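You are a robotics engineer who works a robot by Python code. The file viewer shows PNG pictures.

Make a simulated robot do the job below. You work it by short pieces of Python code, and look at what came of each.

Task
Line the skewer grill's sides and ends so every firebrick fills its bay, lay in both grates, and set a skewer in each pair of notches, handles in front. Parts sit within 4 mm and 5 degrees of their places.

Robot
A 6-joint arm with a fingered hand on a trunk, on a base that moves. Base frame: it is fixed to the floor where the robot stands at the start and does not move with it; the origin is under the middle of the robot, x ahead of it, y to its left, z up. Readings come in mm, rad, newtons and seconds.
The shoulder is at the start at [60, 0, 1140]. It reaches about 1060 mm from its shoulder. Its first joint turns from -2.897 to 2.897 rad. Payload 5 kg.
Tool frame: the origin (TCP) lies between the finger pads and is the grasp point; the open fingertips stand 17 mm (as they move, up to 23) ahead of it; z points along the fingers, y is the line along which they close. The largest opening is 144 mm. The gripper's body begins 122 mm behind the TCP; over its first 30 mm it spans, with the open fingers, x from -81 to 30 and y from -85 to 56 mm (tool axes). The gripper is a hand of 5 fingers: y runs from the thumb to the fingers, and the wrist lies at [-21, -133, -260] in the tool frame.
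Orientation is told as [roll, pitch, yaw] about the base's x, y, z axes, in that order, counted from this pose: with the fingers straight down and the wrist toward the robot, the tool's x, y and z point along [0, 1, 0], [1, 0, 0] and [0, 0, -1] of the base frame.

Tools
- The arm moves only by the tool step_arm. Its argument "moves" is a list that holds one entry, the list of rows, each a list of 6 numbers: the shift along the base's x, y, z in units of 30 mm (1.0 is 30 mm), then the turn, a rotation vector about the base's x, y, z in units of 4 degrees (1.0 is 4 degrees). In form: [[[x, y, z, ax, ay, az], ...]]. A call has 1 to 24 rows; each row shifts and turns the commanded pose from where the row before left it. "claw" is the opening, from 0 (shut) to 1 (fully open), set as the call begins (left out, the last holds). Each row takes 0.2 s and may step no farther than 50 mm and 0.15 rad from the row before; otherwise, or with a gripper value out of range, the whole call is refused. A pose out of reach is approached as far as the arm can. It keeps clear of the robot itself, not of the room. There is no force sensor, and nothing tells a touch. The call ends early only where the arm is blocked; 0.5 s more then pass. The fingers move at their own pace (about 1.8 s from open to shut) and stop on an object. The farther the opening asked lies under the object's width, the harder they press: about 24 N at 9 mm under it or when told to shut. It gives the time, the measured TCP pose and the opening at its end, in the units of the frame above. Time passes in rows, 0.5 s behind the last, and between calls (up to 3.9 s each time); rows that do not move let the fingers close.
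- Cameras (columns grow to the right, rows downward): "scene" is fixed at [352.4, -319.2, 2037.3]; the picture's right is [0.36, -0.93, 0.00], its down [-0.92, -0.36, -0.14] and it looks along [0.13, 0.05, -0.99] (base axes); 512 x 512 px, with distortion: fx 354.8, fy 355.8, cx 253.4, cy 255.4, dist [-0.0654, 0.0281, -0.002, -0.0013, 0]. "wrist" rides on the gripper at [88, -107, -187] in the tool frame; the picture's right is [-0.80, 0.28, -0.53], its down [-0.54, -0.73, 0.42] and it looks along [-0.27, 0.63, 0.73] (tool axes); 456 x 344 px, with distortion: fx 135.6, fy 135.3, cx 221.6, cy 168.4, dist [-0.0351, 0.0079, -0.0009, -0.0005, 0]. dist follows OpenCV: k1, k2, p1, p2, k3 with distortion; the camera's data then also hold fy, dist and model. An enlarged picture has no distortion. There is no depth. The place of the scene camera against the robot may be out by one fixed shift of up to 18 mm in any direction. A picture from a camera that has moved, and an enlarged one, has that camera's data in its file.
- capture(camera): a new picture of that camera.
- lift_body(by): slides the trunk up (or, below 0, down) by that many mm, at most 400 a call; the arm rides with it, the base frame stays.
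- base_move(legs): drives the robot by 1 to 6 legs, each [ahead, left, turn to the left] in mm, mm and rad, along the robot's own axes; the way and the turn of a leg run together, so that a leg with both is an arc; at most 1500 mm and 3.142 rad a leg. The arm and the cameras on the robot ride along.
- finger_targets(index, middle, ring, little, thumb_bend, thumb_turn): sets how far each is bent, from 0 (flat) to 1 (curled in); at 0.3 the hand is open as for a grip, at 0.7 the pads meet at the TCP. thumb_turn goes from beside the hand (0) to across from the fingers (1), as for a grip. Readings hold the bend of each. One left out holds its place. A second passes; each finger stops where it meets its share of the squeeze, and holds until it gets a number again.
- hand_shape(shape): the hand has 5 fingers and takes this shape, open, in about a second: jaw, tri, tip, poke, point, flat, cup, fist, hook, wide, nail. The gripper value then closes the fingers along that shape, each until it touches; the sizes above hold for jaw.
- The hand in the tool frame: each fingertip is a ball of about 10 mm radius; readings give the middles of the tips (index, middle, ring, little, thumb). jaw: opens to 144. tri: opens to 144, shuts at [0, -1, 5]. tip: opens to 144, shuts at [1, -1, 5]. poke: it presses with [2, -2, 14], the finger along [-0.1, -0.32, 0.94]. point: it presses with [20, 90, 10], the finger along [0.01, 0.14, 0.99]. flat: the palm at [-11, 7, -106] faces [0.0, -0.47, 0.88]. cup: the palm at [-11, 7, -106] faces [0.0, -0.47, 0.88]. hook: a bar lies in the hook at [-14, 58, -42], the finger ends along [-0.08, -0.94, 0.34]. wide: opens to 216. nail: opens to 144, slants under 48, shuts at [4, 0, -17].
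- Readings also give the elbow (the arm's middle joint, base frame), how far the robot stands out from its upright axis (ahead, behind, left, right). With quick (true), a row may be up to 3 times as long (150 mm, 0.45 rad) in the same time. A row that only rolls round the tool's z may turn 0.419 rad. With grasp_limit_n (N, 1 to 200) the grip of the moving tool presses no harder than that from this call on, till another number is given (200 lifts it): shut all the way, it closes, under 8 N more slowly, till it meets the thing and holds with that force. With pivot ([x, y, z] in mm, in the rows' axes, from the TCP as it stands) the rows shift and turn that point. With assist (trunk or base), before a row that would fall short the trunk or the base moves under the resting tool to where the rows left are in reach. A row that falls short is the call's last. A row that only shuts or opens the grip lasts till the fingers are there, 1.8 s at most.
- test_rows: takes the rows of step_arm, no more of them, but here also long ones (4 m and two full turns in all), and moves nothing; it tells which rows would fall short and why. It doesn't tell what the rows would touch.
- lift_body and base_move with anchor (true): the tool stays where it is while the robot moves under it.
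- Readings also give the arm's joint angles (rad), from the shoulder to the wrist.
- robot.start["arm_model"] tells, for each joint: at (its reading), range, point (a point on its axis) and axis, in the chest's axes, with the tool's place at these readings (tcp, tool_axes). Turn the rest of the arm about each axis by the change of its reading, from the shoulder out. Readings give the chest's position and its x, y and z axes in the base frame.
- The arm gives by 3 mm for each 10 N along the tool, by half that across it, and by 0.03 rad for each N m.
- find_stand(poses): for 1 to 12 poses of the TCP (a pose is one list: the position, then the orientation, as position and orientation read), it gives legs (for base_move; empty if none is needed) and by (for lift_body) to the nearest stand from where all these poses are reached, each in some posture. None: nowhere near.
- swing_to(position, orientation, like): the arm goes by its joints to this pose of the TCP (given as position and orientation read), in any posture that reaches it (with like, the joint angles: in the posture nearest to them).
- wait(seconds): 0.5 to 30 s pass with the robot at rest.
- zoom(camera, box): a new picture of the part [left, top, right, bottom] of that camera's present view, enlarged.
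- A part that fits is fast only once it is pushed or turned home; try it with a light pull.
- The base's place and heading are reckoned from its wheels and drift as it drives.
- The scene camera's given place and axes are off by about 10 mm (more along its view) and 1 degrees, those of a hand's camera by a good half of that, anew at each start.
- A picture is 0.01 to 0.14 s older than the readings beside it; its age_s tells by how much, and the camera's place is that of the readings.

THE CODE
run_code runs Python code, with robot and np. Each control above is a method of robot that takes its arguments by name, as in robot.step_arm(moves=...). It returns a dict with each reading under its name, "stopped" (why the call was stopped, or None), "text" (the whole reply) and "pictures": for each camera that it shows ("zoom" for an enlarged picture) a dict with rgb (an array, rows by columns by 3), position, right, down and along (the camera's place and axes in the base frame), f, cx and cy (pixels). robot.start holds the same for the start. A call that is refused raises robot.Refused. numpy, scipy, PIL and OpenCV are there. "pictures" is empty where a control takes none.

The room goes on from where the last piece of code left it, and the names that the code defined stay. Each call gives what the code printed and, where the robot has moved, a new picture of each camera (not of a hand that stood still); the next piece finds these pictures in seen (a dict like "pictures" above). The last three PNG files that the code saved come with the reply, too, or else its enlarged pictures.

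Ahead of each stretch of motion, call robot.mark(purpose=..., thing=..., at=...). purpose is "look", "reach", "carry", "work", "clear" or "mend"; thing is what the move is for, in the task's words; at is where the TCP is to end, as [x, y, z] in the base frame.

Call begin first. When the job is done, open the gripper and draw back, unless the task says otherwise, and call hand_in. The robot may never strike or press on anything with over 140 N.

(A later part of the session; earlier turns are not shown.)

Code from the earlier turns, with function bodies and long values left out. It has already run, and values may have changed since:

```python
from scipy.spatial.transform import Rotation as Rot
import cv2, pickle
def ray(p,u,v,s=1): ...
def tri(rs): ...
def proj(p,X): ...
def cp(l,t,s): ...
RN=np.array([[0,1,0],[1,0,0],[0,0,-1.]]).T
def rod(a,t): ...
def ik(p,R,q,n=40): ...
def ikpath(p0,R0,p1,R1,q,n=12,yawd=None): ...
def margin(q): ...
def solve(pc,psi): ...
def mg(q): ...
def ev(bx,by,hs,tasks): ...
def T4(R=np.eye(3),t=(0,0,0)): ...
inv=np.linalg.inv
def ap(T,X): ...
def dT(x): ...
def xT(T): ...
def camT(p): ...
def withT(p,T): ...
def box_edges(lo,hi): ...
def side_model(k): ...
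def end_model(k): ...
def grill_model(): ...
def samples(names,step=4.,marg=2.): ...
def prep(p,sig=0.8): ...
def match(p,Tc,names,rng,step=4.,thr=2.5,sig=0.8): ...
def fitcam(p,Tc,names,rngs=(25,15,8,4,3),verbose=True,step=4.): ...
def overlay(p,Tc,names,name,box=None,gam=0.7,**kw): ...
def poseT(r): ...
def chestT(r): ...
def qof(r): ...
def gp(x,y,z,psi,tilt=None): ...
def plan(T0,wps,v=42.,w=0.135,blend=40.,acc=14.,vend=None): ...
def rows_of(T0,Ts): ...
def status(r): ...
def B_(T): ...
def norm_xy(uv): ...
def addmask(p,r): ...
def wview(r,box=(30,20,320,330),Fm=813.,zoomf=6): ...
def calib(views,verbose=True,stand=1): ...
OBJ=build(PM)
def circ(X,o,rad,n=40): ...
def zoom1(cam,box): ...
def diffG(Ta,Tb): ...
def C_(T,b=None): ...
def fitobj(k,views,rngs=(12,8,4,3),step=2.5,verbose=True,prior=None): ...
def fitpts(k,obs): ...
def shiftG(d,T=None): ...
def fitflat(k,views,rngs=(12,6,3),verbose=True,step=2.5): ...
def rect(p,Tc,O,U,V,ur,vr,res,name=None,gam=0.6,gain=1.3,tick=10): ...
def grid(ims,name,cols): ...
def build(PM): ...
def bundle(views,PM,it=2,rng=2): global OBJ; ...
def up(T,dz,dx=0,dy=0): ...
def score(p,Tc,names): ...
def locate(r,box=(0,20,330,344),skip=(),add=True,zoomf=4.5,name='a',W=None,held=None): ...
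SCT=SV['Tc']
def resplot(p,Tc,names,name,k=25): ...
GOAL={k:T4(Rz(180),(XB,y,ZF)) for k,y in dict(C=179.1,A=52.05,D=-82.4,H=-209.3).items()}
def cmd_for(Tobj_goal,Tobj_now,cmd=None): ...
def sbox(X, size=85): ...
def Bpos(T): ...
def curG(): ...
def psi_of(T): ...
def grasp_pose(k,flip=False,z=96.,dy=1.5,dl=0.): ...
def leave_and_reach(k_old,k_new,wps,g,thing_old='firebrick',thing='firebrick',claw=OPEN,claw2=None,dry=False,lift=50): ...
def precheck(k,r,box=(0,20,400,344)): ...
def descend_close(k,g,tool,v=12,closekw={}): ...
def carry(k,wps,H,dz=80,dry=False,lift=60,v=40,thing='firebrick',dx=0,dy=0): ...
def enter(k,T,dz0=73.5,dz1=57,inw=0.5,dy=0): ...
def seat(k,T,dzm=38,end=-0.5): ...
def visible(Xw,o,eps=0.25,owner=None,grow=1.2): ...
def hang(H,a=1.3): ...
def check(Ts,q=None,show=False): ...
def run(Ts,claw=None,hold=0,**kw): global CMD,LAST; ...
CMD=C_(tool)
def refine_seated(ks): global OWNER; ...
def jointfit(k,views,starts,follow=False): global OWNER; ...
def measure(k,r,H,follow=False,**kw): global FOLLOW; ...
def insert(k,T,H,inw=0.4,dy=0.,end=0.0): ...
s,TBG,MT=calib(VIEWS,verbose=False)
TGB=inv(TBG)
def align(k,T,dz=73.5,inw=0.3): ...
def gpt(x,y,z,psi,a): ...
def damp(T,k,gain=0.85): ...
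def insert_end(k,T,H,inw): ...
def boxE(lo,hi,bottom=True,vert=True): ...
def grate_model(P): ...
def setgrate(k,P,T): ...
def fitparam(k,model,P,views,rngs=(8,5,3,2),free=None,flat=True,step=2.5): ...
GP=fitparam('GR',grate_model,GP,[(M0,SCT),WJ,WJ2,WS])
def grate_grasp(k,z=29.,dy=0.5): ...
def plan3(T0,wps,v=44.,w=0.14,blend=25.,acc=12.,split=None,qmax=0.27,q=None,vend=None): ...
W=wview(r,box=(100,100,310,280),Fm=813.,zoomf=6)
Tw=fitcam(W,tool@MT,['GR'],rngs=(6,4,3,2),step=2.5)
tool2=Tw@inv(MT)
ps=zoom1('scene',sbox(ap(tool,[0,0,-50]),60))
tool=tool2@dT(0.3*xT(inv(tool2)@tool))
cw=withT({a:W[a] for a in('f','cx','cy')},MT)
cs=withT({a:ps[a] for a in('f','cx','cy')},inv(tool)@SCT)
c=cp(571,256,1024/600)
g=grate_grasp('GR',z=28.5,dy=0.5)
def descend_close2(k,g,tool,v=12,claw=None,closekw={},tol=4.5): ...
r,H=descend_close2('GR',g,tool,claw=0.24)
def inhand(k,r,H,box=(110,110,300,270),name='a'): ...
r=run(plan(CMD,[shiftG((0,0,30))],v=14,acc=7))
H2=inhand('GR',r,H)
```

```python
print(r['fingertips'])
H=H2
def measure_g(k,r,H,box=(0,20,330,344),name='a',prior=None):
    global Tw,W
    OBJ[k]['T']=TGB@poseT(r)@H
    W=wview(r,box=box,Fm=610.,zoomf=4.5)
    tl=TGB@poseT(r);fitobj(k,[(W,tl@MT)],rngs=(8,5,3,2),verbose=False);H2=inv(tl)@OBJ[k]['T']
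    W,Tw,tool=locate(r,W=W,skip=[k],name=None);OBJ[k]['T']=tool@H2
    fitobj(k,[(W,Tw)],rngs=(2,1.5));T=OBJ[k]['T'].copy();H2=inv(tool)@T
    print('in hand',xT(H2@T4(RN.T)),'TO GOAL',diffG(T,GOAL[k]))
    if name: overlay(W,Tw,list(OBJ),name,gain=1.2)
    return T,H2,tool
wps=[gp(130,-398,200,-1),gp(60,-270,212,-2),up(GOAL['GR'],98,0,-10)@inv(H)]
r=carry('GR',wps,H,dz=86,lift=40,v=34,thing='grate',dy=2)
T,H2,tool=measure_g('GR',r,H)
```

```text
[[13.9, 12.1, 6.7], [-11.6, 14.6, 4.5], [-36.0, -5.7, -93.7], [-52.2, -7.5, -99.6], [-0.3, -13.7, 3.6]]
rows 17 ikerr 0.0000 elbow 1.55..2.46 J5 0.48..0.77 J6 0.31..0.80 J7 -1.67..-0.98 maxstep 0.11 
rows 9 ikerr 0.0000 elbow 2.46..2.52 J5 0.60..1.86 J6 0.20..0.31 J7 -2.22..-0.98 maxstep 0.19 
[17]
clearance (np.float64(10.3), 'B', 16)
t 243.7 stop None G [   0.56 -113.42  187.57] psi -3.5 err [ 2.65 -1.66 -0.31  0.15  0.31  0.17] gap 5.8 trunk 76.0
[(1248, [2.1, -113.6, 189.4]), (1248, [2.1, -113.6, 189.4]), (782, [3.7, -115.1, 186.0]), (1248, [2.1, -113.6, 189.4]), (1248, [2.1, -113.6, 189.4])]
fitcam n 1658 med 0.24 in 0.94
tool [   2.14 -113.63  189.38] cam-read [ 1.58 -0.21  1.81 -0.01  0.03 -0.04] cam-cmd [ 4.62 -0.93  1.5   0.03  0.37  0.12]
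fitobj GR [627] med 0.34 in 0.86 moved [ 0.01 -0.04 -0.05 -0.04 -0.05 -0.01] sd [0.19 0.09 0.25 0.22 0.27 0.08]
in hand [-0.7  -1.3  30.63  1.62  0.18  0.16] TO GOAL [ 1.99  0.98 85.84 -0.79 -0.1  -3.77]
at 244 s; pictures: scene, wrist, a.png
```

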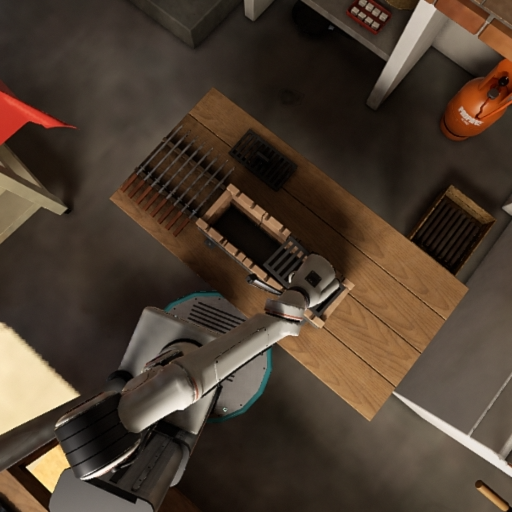

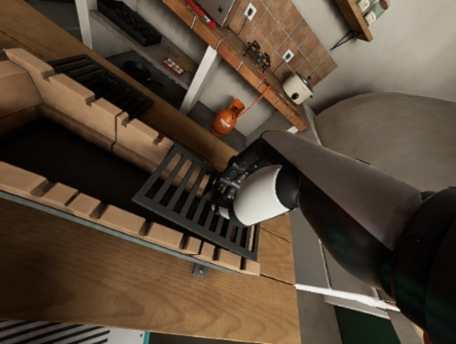

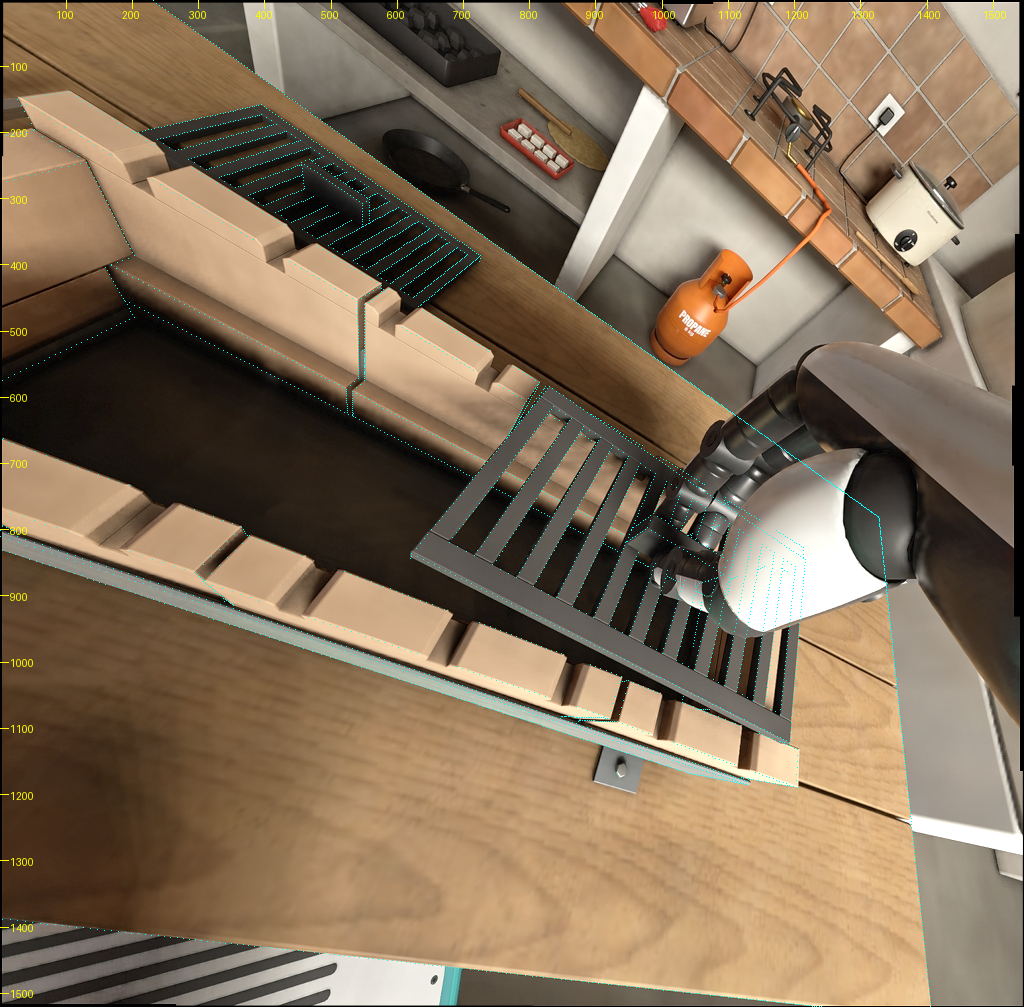

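```python
H3=inhand('GR',r,H2,name=None)
print(r['fingertips'],xT(inv(H2)@H3))
if np.abs(xT(inv(H2)@H3)[3:]).max()<0.4:
    H=H2
    r=run(plan(CMD,[cmd_for(up(GOAL['GR'],79,0,1.5),damp(T,'GR'))],v=4,w=0.02,acc=2))
    T,H2,tool=measure_g('GR',r,H)
```

```text
fitobj GR [609] med 0.34 in 0.83 moved [-2.11  0.08  1.03  0.2  -0.79 -0.27] sd [0.17 0.12 0.25 0.24 0.29 0.08]
in hand [-0.61 -3.38 29.54  0.82  0.37  0.44]
[[11.5, 13.6, 5.7], [-12.1, 13.6, 5.3], [-36.0, -5.7, -93.7], [-52.2, -7.5, -99.6], [0.7, -14.1, 3.8]] [-2.11  0.08  1.03  0.2  -0.79 -0.27]
at 244 s; pictures: 2324_zoom.png, 2325_zoom.png, 2326_zoom.png
```

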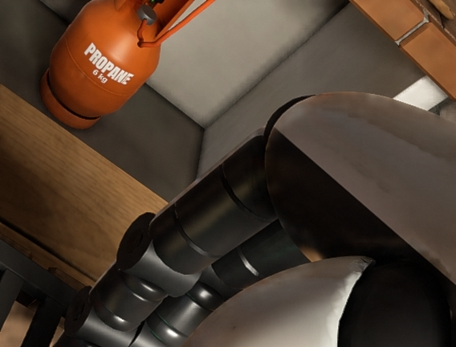

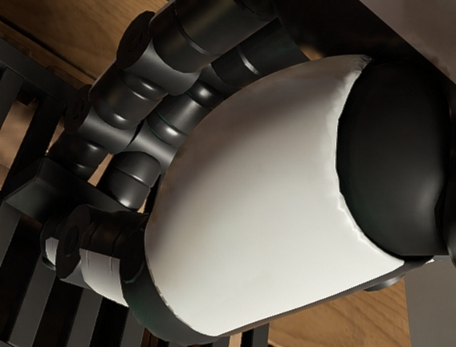

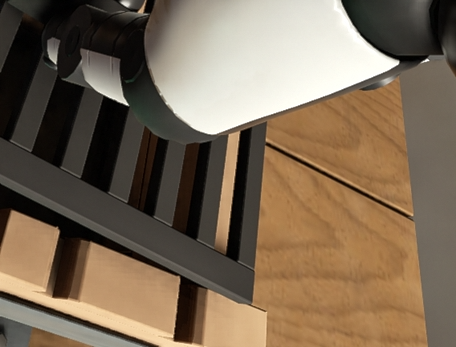

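```python
W6=wview(r,box=(120,120,290,280),Fm=813.,zoomf=6)
ps=zoom1('scene',sbox(ap(T,[0,0,0]),85))
res=[]
for Hh in (H2,H3):
    OBJ['GR']['T']=tool@Hh;fitobj('GR',[(W6,Tw)],rngs=(3,2,1.5));res.append(OBJ['GR']['T'].copy());print(score(W6,Tw,['GR']),score(ps,SCT,['GR']),diffG(OBJ['GR']['T'],GOAL['GR']))
OBJ['GR']['T']=res[0];overlay(W6,Tw,['GR'],'a',gain=2,box=(60,100,900,950));overlay(ps,SCT,['GR'],'c',gain=1.8)
OBJ['GR']['T']=res[1];overlay(W6,Tw,['GR'],'b',gain=2,box=(60,100,900,950))
```

```text
fitobj GR [594] med 0.39 in 0.84 moved [ 0.01 -0.07 -0.   -0.1  -0.07 -0.05] sd [0.15 0.06 0.19 0.18 0.2  0.06]
232.32102252714336 190.62128490261662 [ 2.    0.91 85.84 -0.89 -0.16 -3.82]
fitobj GR [576] med 0.48 in 0.74 moved [ 0.06 -0.1  -0.03 -0.09 -0.06 -0.04] sd [0.14 0.09 0.21 0.2  0.22 0.06]
191.93478859109086 200.43871260945866 [-0.06  1.11 86.84 -0.71 -0.96 -4.07]
at 244 s; pictures: a.png, c.png, b.png
```

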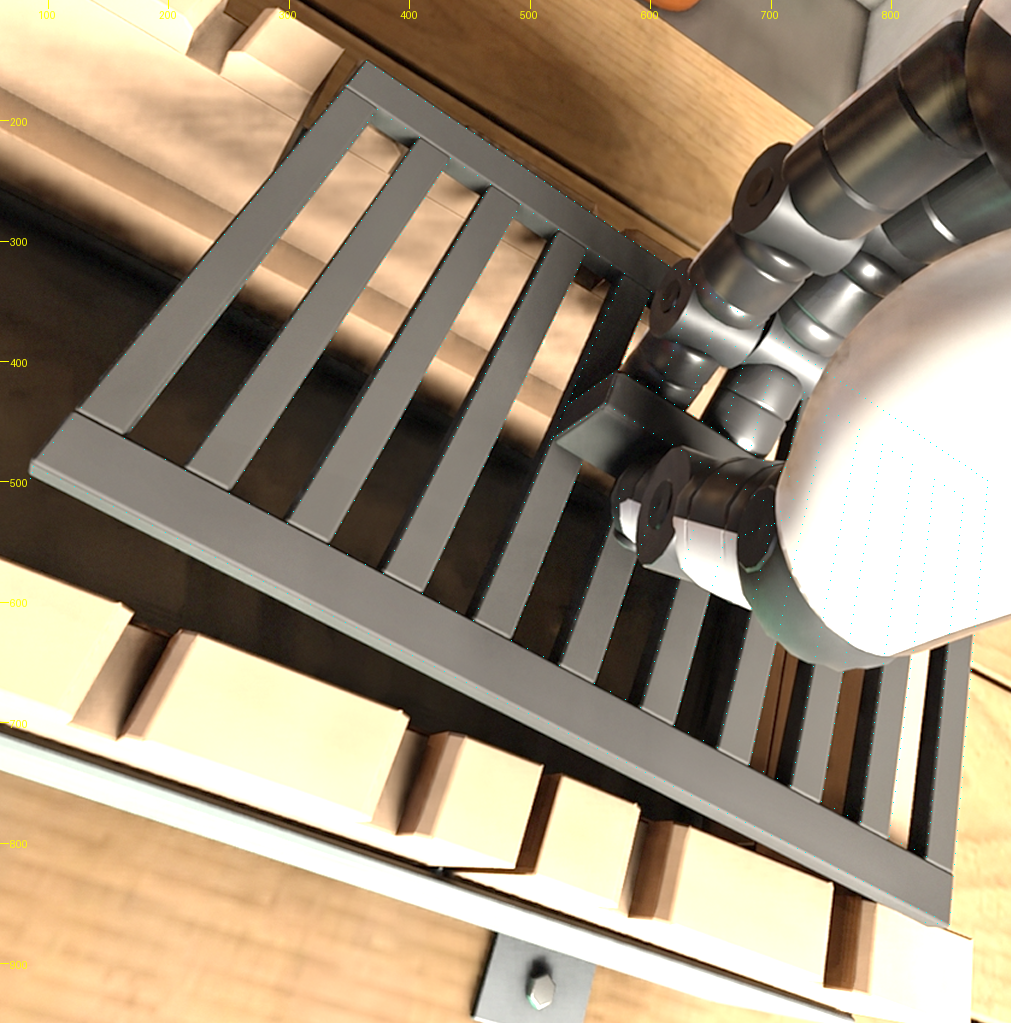

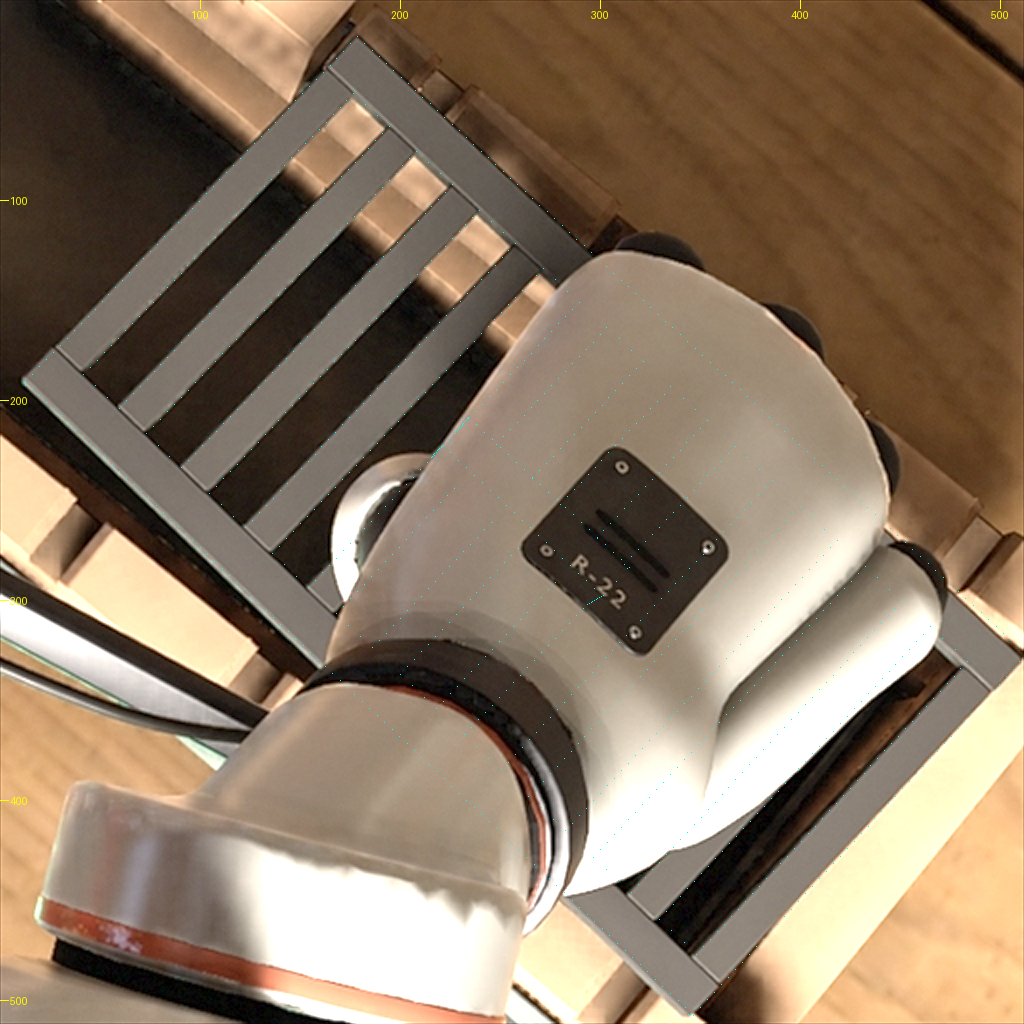

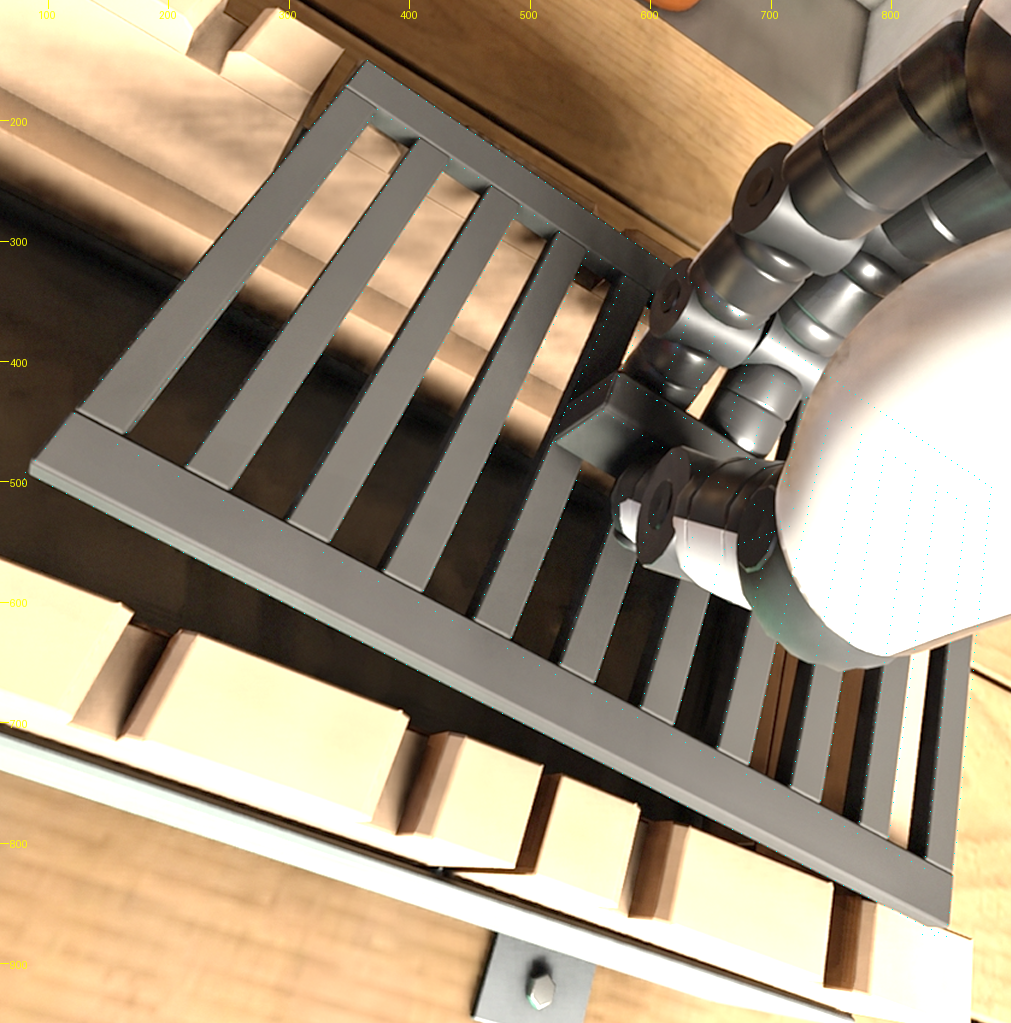

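```python
def grate_model(P):
    Wd,L,t,rw,bw,hl,ht,hz=P;E=[];B=[]
    E+=boxE((-Wd,-L,0),(Wd,L,t),bottom=True)
    ys=np.linspace(-L+bw/2,L-bw/2,11);xi=Wd-rw
    for i in range(10):
        a,b=ys[i]+bw/2,ys[i+1]-bw/2
        E+=boxE((-xi,a,0),(xi,b,t),bottom=True,vert=False)
    for y in ys: B.append(((-xi,y-bw/2,0),(xi,y+bw/2,t)))
    B+=[((-Wd,-L,0),(-xi,L,t)),((xi,-L,0),(Wd,L,t)),((-ht,-hl,t),(ht,hl,hz))]
    E+=boxE((-ht,-hl,t),(ht,hl,hz),bottom=False)
    return E,B
def handmask(p,Tc,tool,r):
    """mask the hand and forearm in a scene picture"""
    h,w=p['rgb'].shape[:2];m=np.zeros((h,w),np.uint8);c=withT({a:p[a] for a in('f','cx','cy')},Tc)
    el=ap(TGB,r['elbow']) if 'elbow' in r else None
    pts=[ap(tool,[x,y,z]) for x in(-84,36) for y,z in((60,-85),(30,-130),(-70,-80),(-110,-200),(-170,-260),(-90,-280))]+[ap(tool,[x,y,10]) for x in(-25,25) for y in(-30,30)]
    cv2.fillConvexPoly(m,cv2.convexHull(proj(c,pts).astype(np.int32)),1);p['mask']=m>0
OBJ['GR']['T']=res[0];handmask(ps,SCT,tool,r)
P2=fitparam('GR',grate_model,GP,[(W6,Tw),(ps,SCT)],rngs=(3,2,1.5),flat=False,free=[0,1,2,3,4]);print(diffG(OBJ['GR']['T'],GOAL['GR']))
OBJ['GR']['T']=res[1]
P2=fitparam('GR',grate_model,GP,[(W6,Tw),(ps,SCT)],rngs=(3,2,1.5),flat=False,free=[0,1,2,3,4]);print(diffG(OBJ['GR']['T'],GOAL['GR']))
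overlay(W6,Tw,['GR'],'a',gain=2,box=(60,100,560,600));overlay(ps,SCT,list(OBJ),'b',gain=1.8,box=(0,0,300,300))
```

```text
GR n [859, 545] med 0.33 in 0.87 P [ 61.59 113.41   7.42  11.06   9.25  26.68   4.79  34.79] T [   0.92 -114.35  160.23   -0.38    0.86   -4.03]
[ 1.22  1.45 87.33 -0.38  0.86 -4.03]
GR n [849, 527] med 0.39 in 0.85 P [ 62.45 113.78   7.25  11.02   9.34  26.68   4.79  34.79] T [   0.05 -114.55  159.97   -0.43    0.48   -4.02]
[ 0.35  1.25 87.07 -0.43  0.48 -4.02]
at 244 s; pictures: a.png, b.png
```

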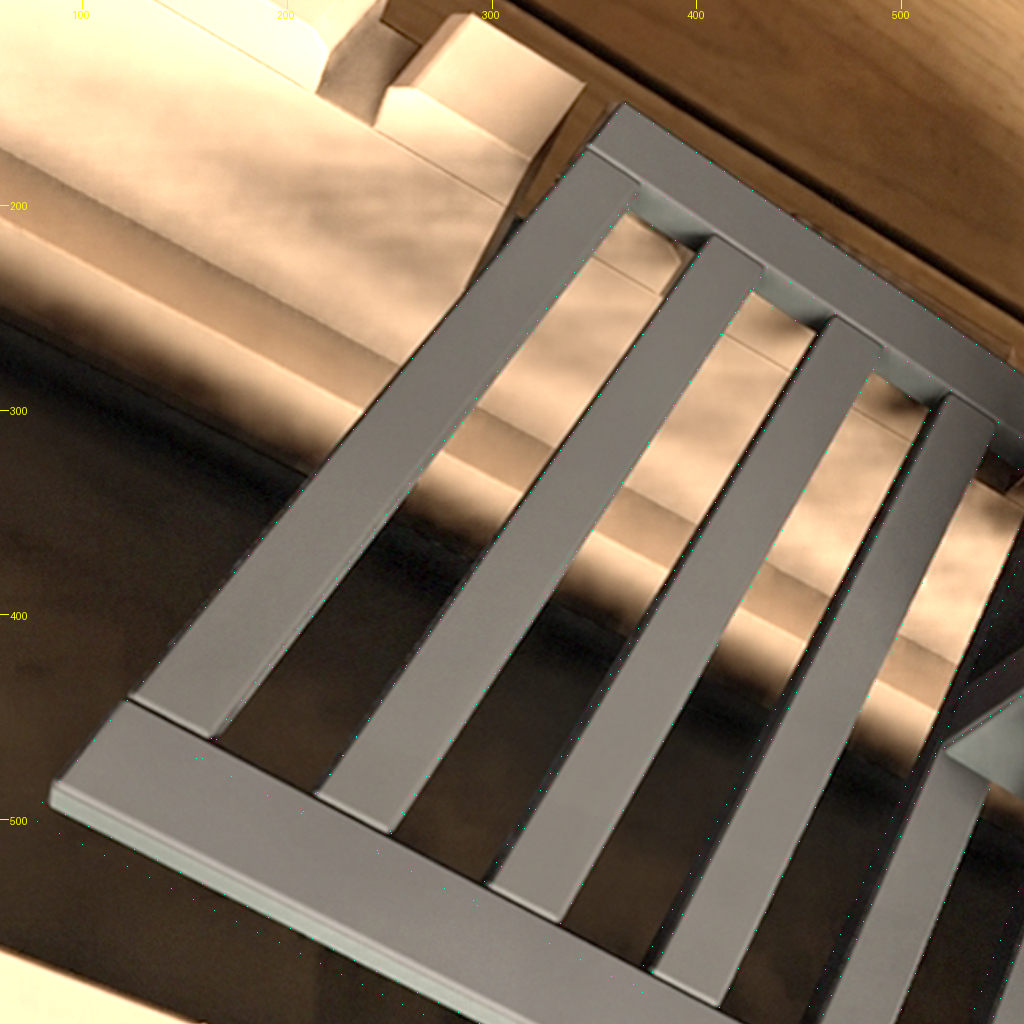

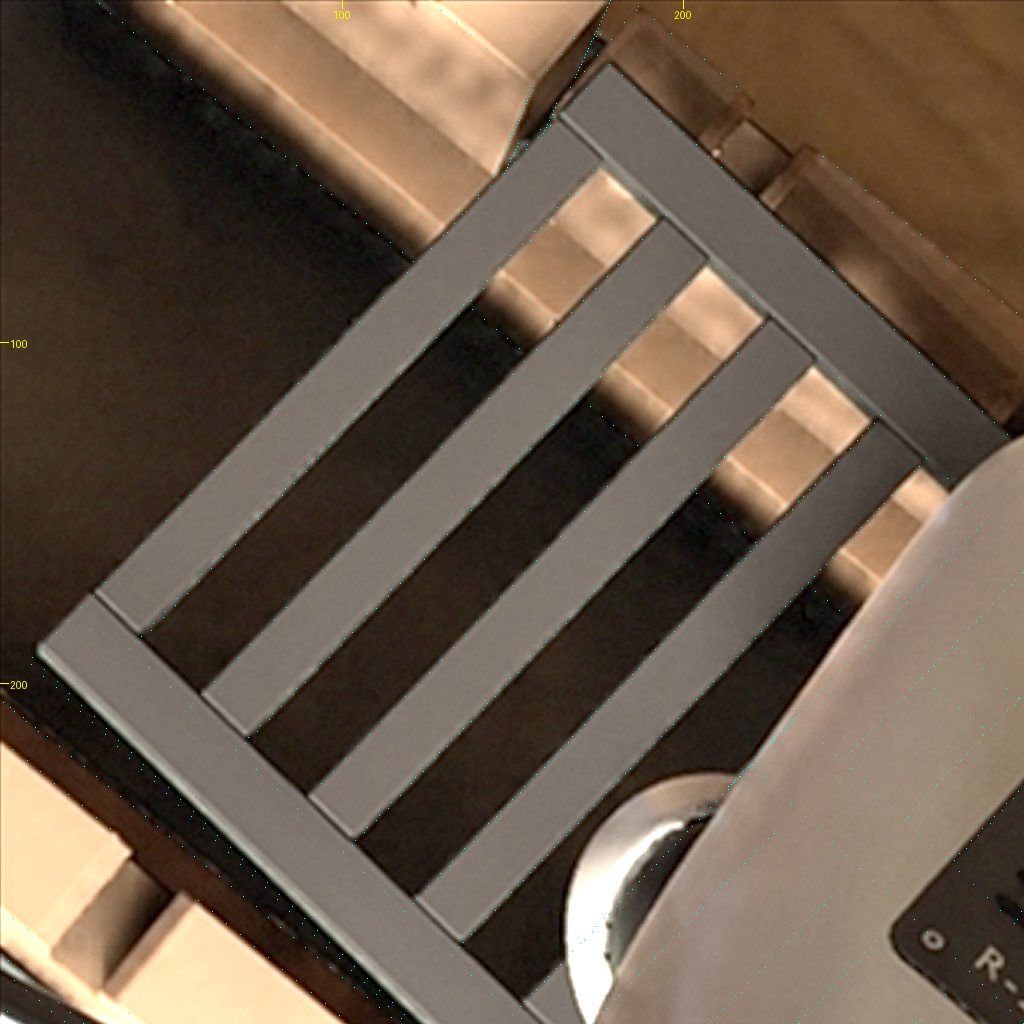

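```python
GP=np.array([61.6,113.8,7.8,11.35,9.4,26.68,4.79,34.79])
for k in('GR','GL'): OBJ[k]['E'],OBJ[k]['B']=grate_model(GP)
def measure_g(k,r,H,box=(0,20,330,344),name=True,wbox=(120,120,290,280)):
    global Tw,W,W6,ps
    tl=TGB@poseT(r);OBJ[k]['T']=tl@H
    W6=wview(r,box=wbox,Fm=813.,zoomf=6);best=[]
    for x,rn in [(np.zeros(6),(3,2,1.5)),(np.zeros(6),(8,5,3,2,1.5)),([0,0,0,0,0,2],(8,5,3,2,1.5)),([0,0,0,0,0,-2],(8,5,3,2,1.5)),([1.5,0,-.7,0,0,0],(4,3,2,1.5)),([-1.5,0,.7,0,0,0],(4,3,2,1.5))]:
        OBJ[k]['T']=tl@H@dT(np.array(x,float));fitobj(k,[(W6,tl@MT)],rngs=rn,verbose=False,step=4);best.append((score(W6,tl@MT,[k]),OBJ[k]['T'].copy()))
    print([(round(s),diffG(T,GOAL[k])[[0,2,5]].round(1).tolist()) for s,T in best])
    OBJ[k]['T']=max(best,key=lambda a:a[0])[1];H2=inv(tl)@OBJ[k]['T']
    W,Tw,tool=locate(r,box=box,skip=[k],name=None);OBJ[k]['T']=tool@H2;print('wrist only',diffG(OBJ[k]['T'],GOAL[k]))
    ps=zoom1('scene',sbox(OBJ[k]['T'][:3,3],85));handmask(ps,SCT,tool,r)
    fitobj(k,[(W6,Tw),(ps,SCT)],rngs=(2,1.5));T=OBJ[k]['T'].copy();H2=inv(tool)@T
    print('in hand',xT(H2@T4(RN.T)),'TO GOAL',diffG(T,GOAL[k]))
    if name: overlay(W6,Tw,list(OBJ),'a',gain=1.5);overlay(ps,SCT,list(OBJ),'b',gain=1.5)
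    return T,H2,tool
T=T4(Rot.from_rotvec(np.radians([-0.65,0.35,-3.92])).as_matrix(),GOAL['GR'][:3,3]+[1.6,1.2,86.5]);H=inv(tool)@T
r=run(plan(CMD,[cmd_for(up(GOAL['GR'],79.5,0,1.5),damp(T,'GR'))],v=4,w=0.018,acc=2))
T,H2,tool=measure_g('GR',r,H)
```

```text
t 245.0 stop None G [  -1.   -111.94  181.57] psi 0.1 err [ 3.25 -0.19  0.7   0.05  0.33 -0.12] gap 6.5 trunk 76.0
[(335, [-1.8, 78.8, -0.1]), (312, [-1.4, 78.7, 0.1]), (312, [-1.4, 78.7, 0.1]), (313, [-1.4, 78.7, 0.1]), (327, [-1.2, 78.5, -0.1]), (342, [-1.8, 78.7, -0.1])]
[(1163, [0.8, -112.7, 182.7]), (1171, [0.8, -112.7, 182.8]), (761, [3.1, -113.9, 179.0]), (1185, [0.8, -112.8, 182.9]), (1168, [0.8, -112.7, 182.7])]
fitcam n 1742 med 0.26 in 0.87
tool [   0.8  -112.75  182.87] cam-read [ 1.8  -0.8   1.29 -0.09  0.05 -0.04] cam-cmd [ 4.94  0.05  1.98 -0.15  0.38 -0.16]
wrist only [-0.    2.05 80.03 -0.01  0.86 -0.19]
fitobj GR [863, 708] med 0.39 in 0.85 moved [-0.4   0.41  0.96  0.5   0.31  0.1 ] sd [0.11 0.04 0.17 0.14 0.22 0.05]
in hand [-0.36 -2.52 28.9   3.22  0.96  0.12] TO GOAL [-0.38  2.46 81.    0.49  1.16 -0.09]
at 245 s; pictures: scene, wrist, a.png, b.png
```

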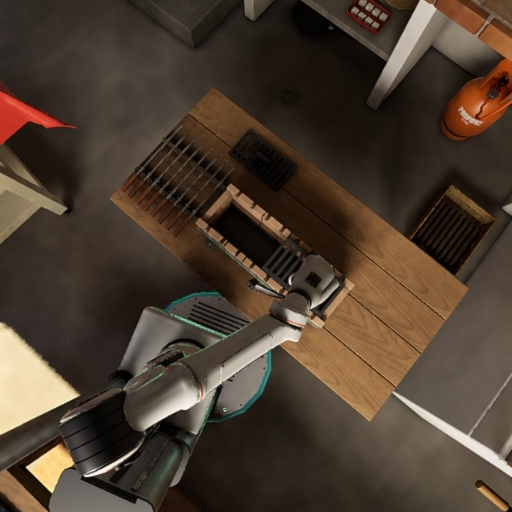

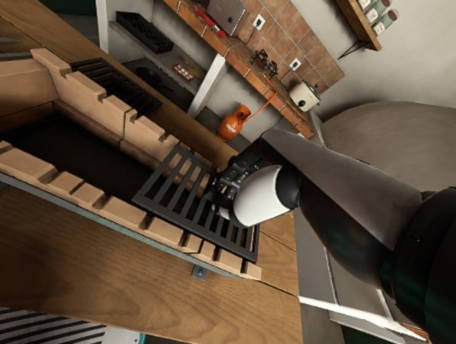

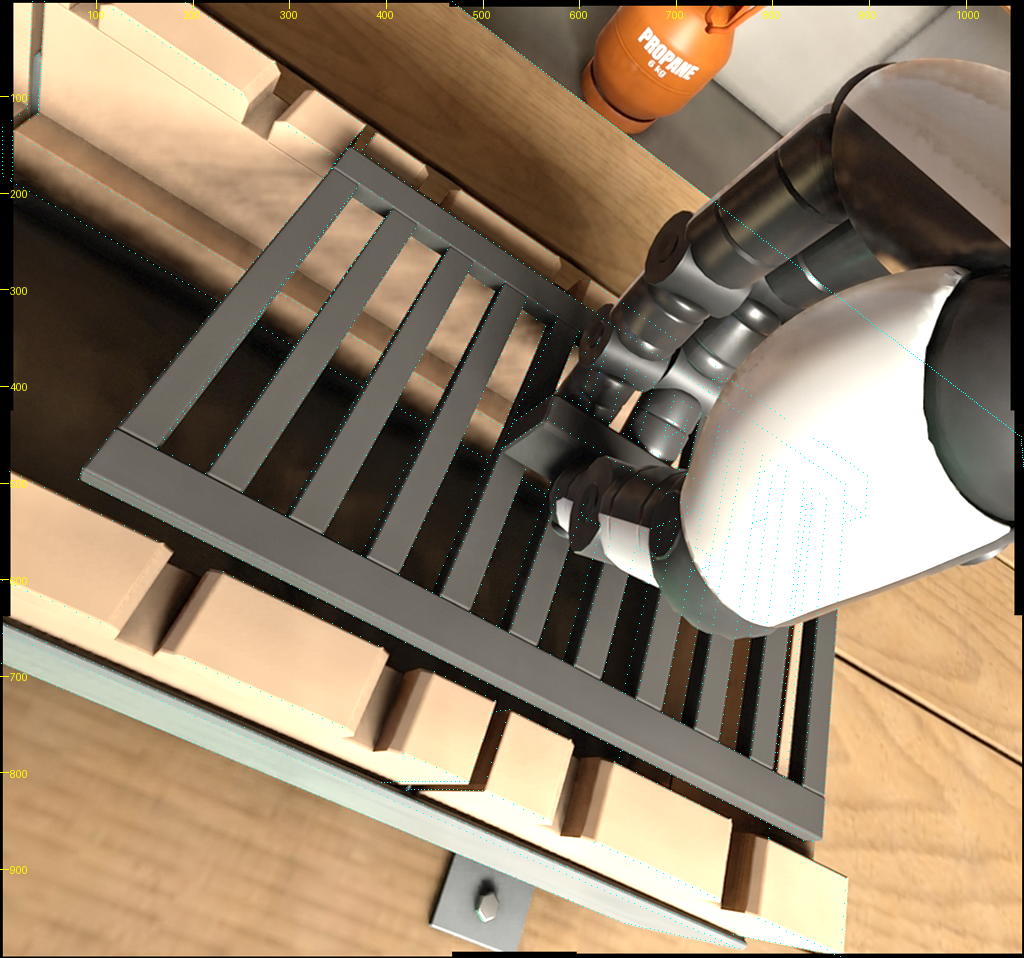

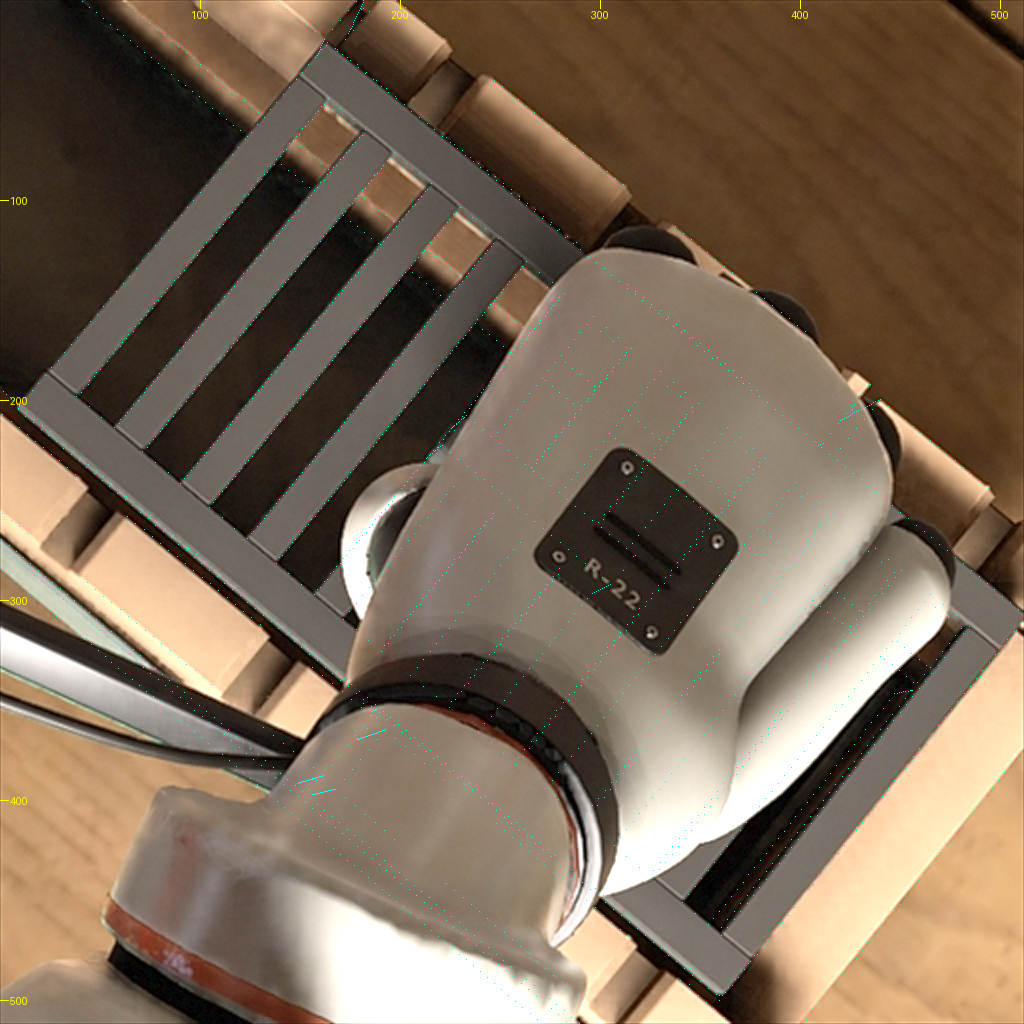

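```python
H=H2;Tb=T.copy()
r=run(plan(CMD,[shiftG((0.2,0,-14))],v=3.5,acc=2))
T,H2,tool=measure_g('GR',r,H);print('slip',xT(inv(H)@H2))
```

```text
t 246.4 stop None G [  -0.5  -114.08  166.97] psi 0.6 err [ 2.84 -2.32  0.1  -0.03  0.48  0.39] gap 6.5 trunk 76.0
[(309, [-1.4, 64.2, 0.6]), (308, [-1.4, 64.2, 0.6]), (308, [-1.4, 64.2, 0.6]), (308, [-1.4, 64.2, 0.6]), (292, [-0.8, 64.0, 0.5]), (309, [-1.4, 64.2, 0.6])]
[(1092, [0.2, -113.7, 167.5]), (1093, [0.2, -113.7, 167.5]), (720, [1.7, -115.4, 165.4]), (1114, [0.2, -113.8, 167.6]), (1099, [0.2, -113.7, 167.6])]
fitcam n 1658 med 0.29 in 0.87
tool [   0.21 -113.76  167.65] cam-read [ 0.71  0.32  0.68  0.04  0.   -0.05] cam-cmd [ 4.15 -0.96  0.77 -0.14  0.44  0.34]
wrist only [-0.69  1.09 64.9   0.12  0.85  0.53]
fitobj GR [794, 737] med 0.42 in 0.83 moved [-0.48  0.31  0.65  0.32  0.4  -0.01] sd [0.11 0.05 0.16 0.15 0.19 0.06]
in hand [-0.4  -2.69 29.12  3.24  0.89  0.01] TO GOAL [-1.16  1.39 65.56  0.43  1.25  0.52]
slip [-0.15 -0.05 -0.23 -0.07  0.02  0.11]
at 246 s; pictures: scene, wrist, a.png, b.png
```

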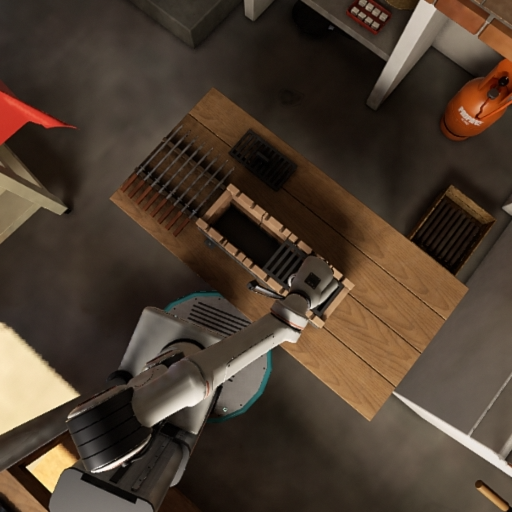

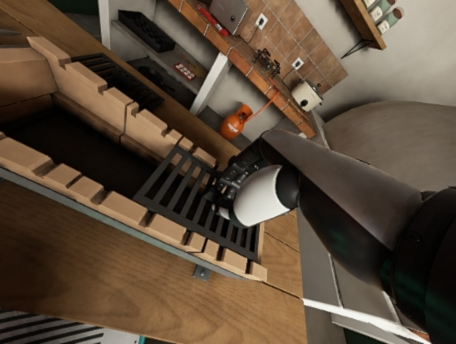

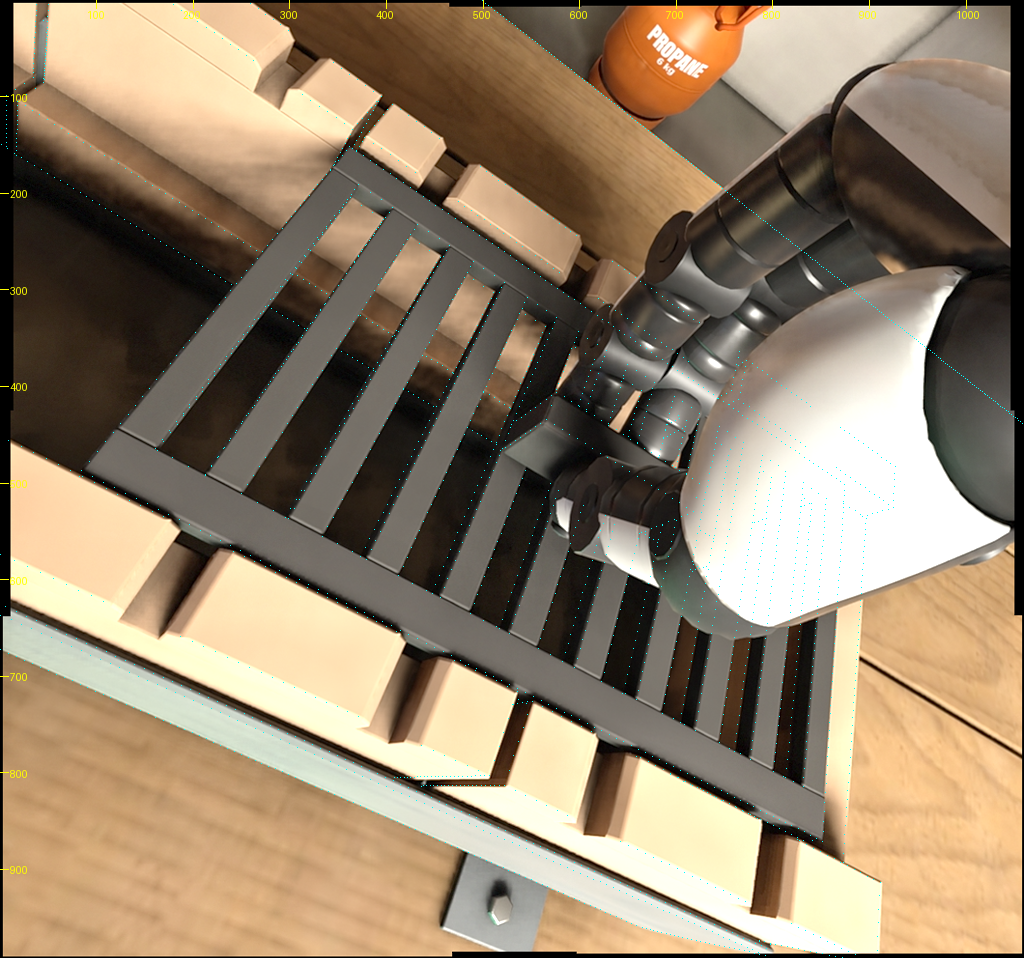

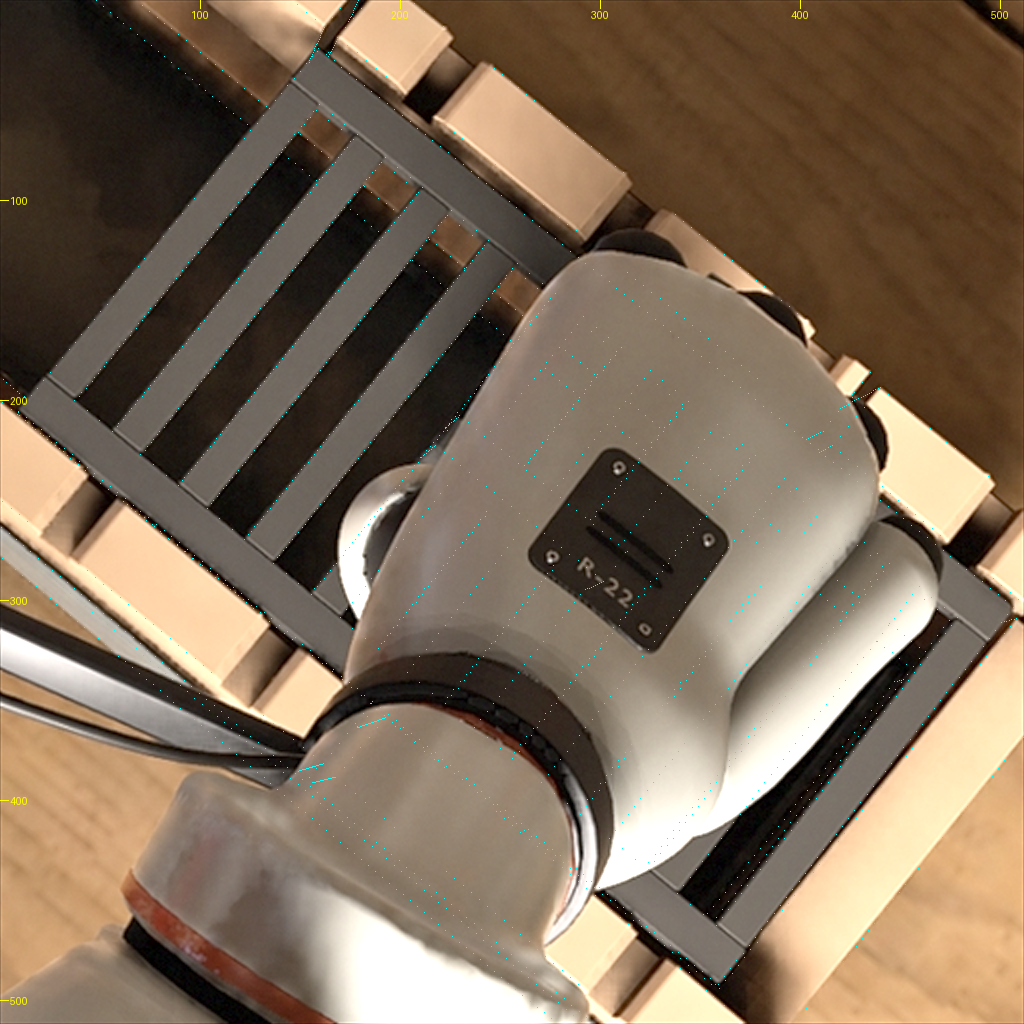

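```python
H=H2
Tn=T.copy();Tn[:3,3]=GOAL['GR'][:3,3]+[-0.95,1.25,65.2]
def gl(k,dz,dx=0,dy=0,roll=0): return up(GOAL[k],dz,dx,dy)@dT([0,0,0,0,roll,0])
pcs=plan3(CMD,[cmd_for(gl('GR',50,0,1.2,1.1),Tn),cmd_for(gl('GR',25,0,0.2,1.1),Tn),cmd_for(gl('GR',0,0,0.2,1.1),Tn)],v=9,acc=2,blend=3,qmax=0.13)
q,em=check(pcs[0]);print(q)
if em<2e-3:
    r=run(pcs[0])
    T,H2,tool=measure_g('GR',r,H);print('slip',xT(inv(H)@H2))
```

```text
rows 11 ikerr 0.0001 elbow 2.46..2.51 J5 0.91..1.76 J6 0.27..0.34 J7 -2.22..-1.38 maxstep 0.12 
[ 0.72  0.03  2.51  1.76  0.28 -2.22]
t 248.9 stop None G [  -1.58 -113.87  103.37] psi -0.0 err [ 1.3  -0.72  1.72  0.2   0.32  0.27] gap 6.5 trunk 76.0
[(109, [-2.5, 0.5, 0.5]), (89, [-2.4, 0.9, 0.5]), (108, [-2.7, 0.6, 0.5]), (86, [-2.5, 1.3, 0.4]), (95, [-0.6, 0.3, 0.5]), (108, [-2.7, 0.6, 0.5])]
[(665, [-0.4, -114.6, 104.6]), (698, [-0.4, -114.6, 104.9]), (421, [2.0, -119.5, 104.1]), (813, [-0.4, -114.6, 105.3]), (685, [-0.3, -114.6, 104.5])]
fitcam n 1119 med 0.24 in 0.89
tool [  -0.45 -114.62  105.33] cam-read [ 1.14 -0.75  1.96 -0.14 -0.05  0.  ] cam-cmd [ 2.6  -1.02  3.67 -0.05  0.32  0.27]
wrist only [-1.36  1.01  2.42  0.24  1.07  0.49]
fitobj GR [264, 277] med 0.31 in 0.89 moved [-0.46 -0.    0.06 -0.14 -0.6  -0.02] sd [0.28 0.09 0.41 0.3  0.52 0.15]
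in hand [ 0.24 -2.85 29.85  2.74  0.91 -0.52] TO GOAL [-1.81  1.    2.49  0.1   0.47  0.47]
slip [-0.12  0.63 -0.75  0.   -0.5   0.54]
at 249 s; pictures: scene, wrist, a.png, b.png
```

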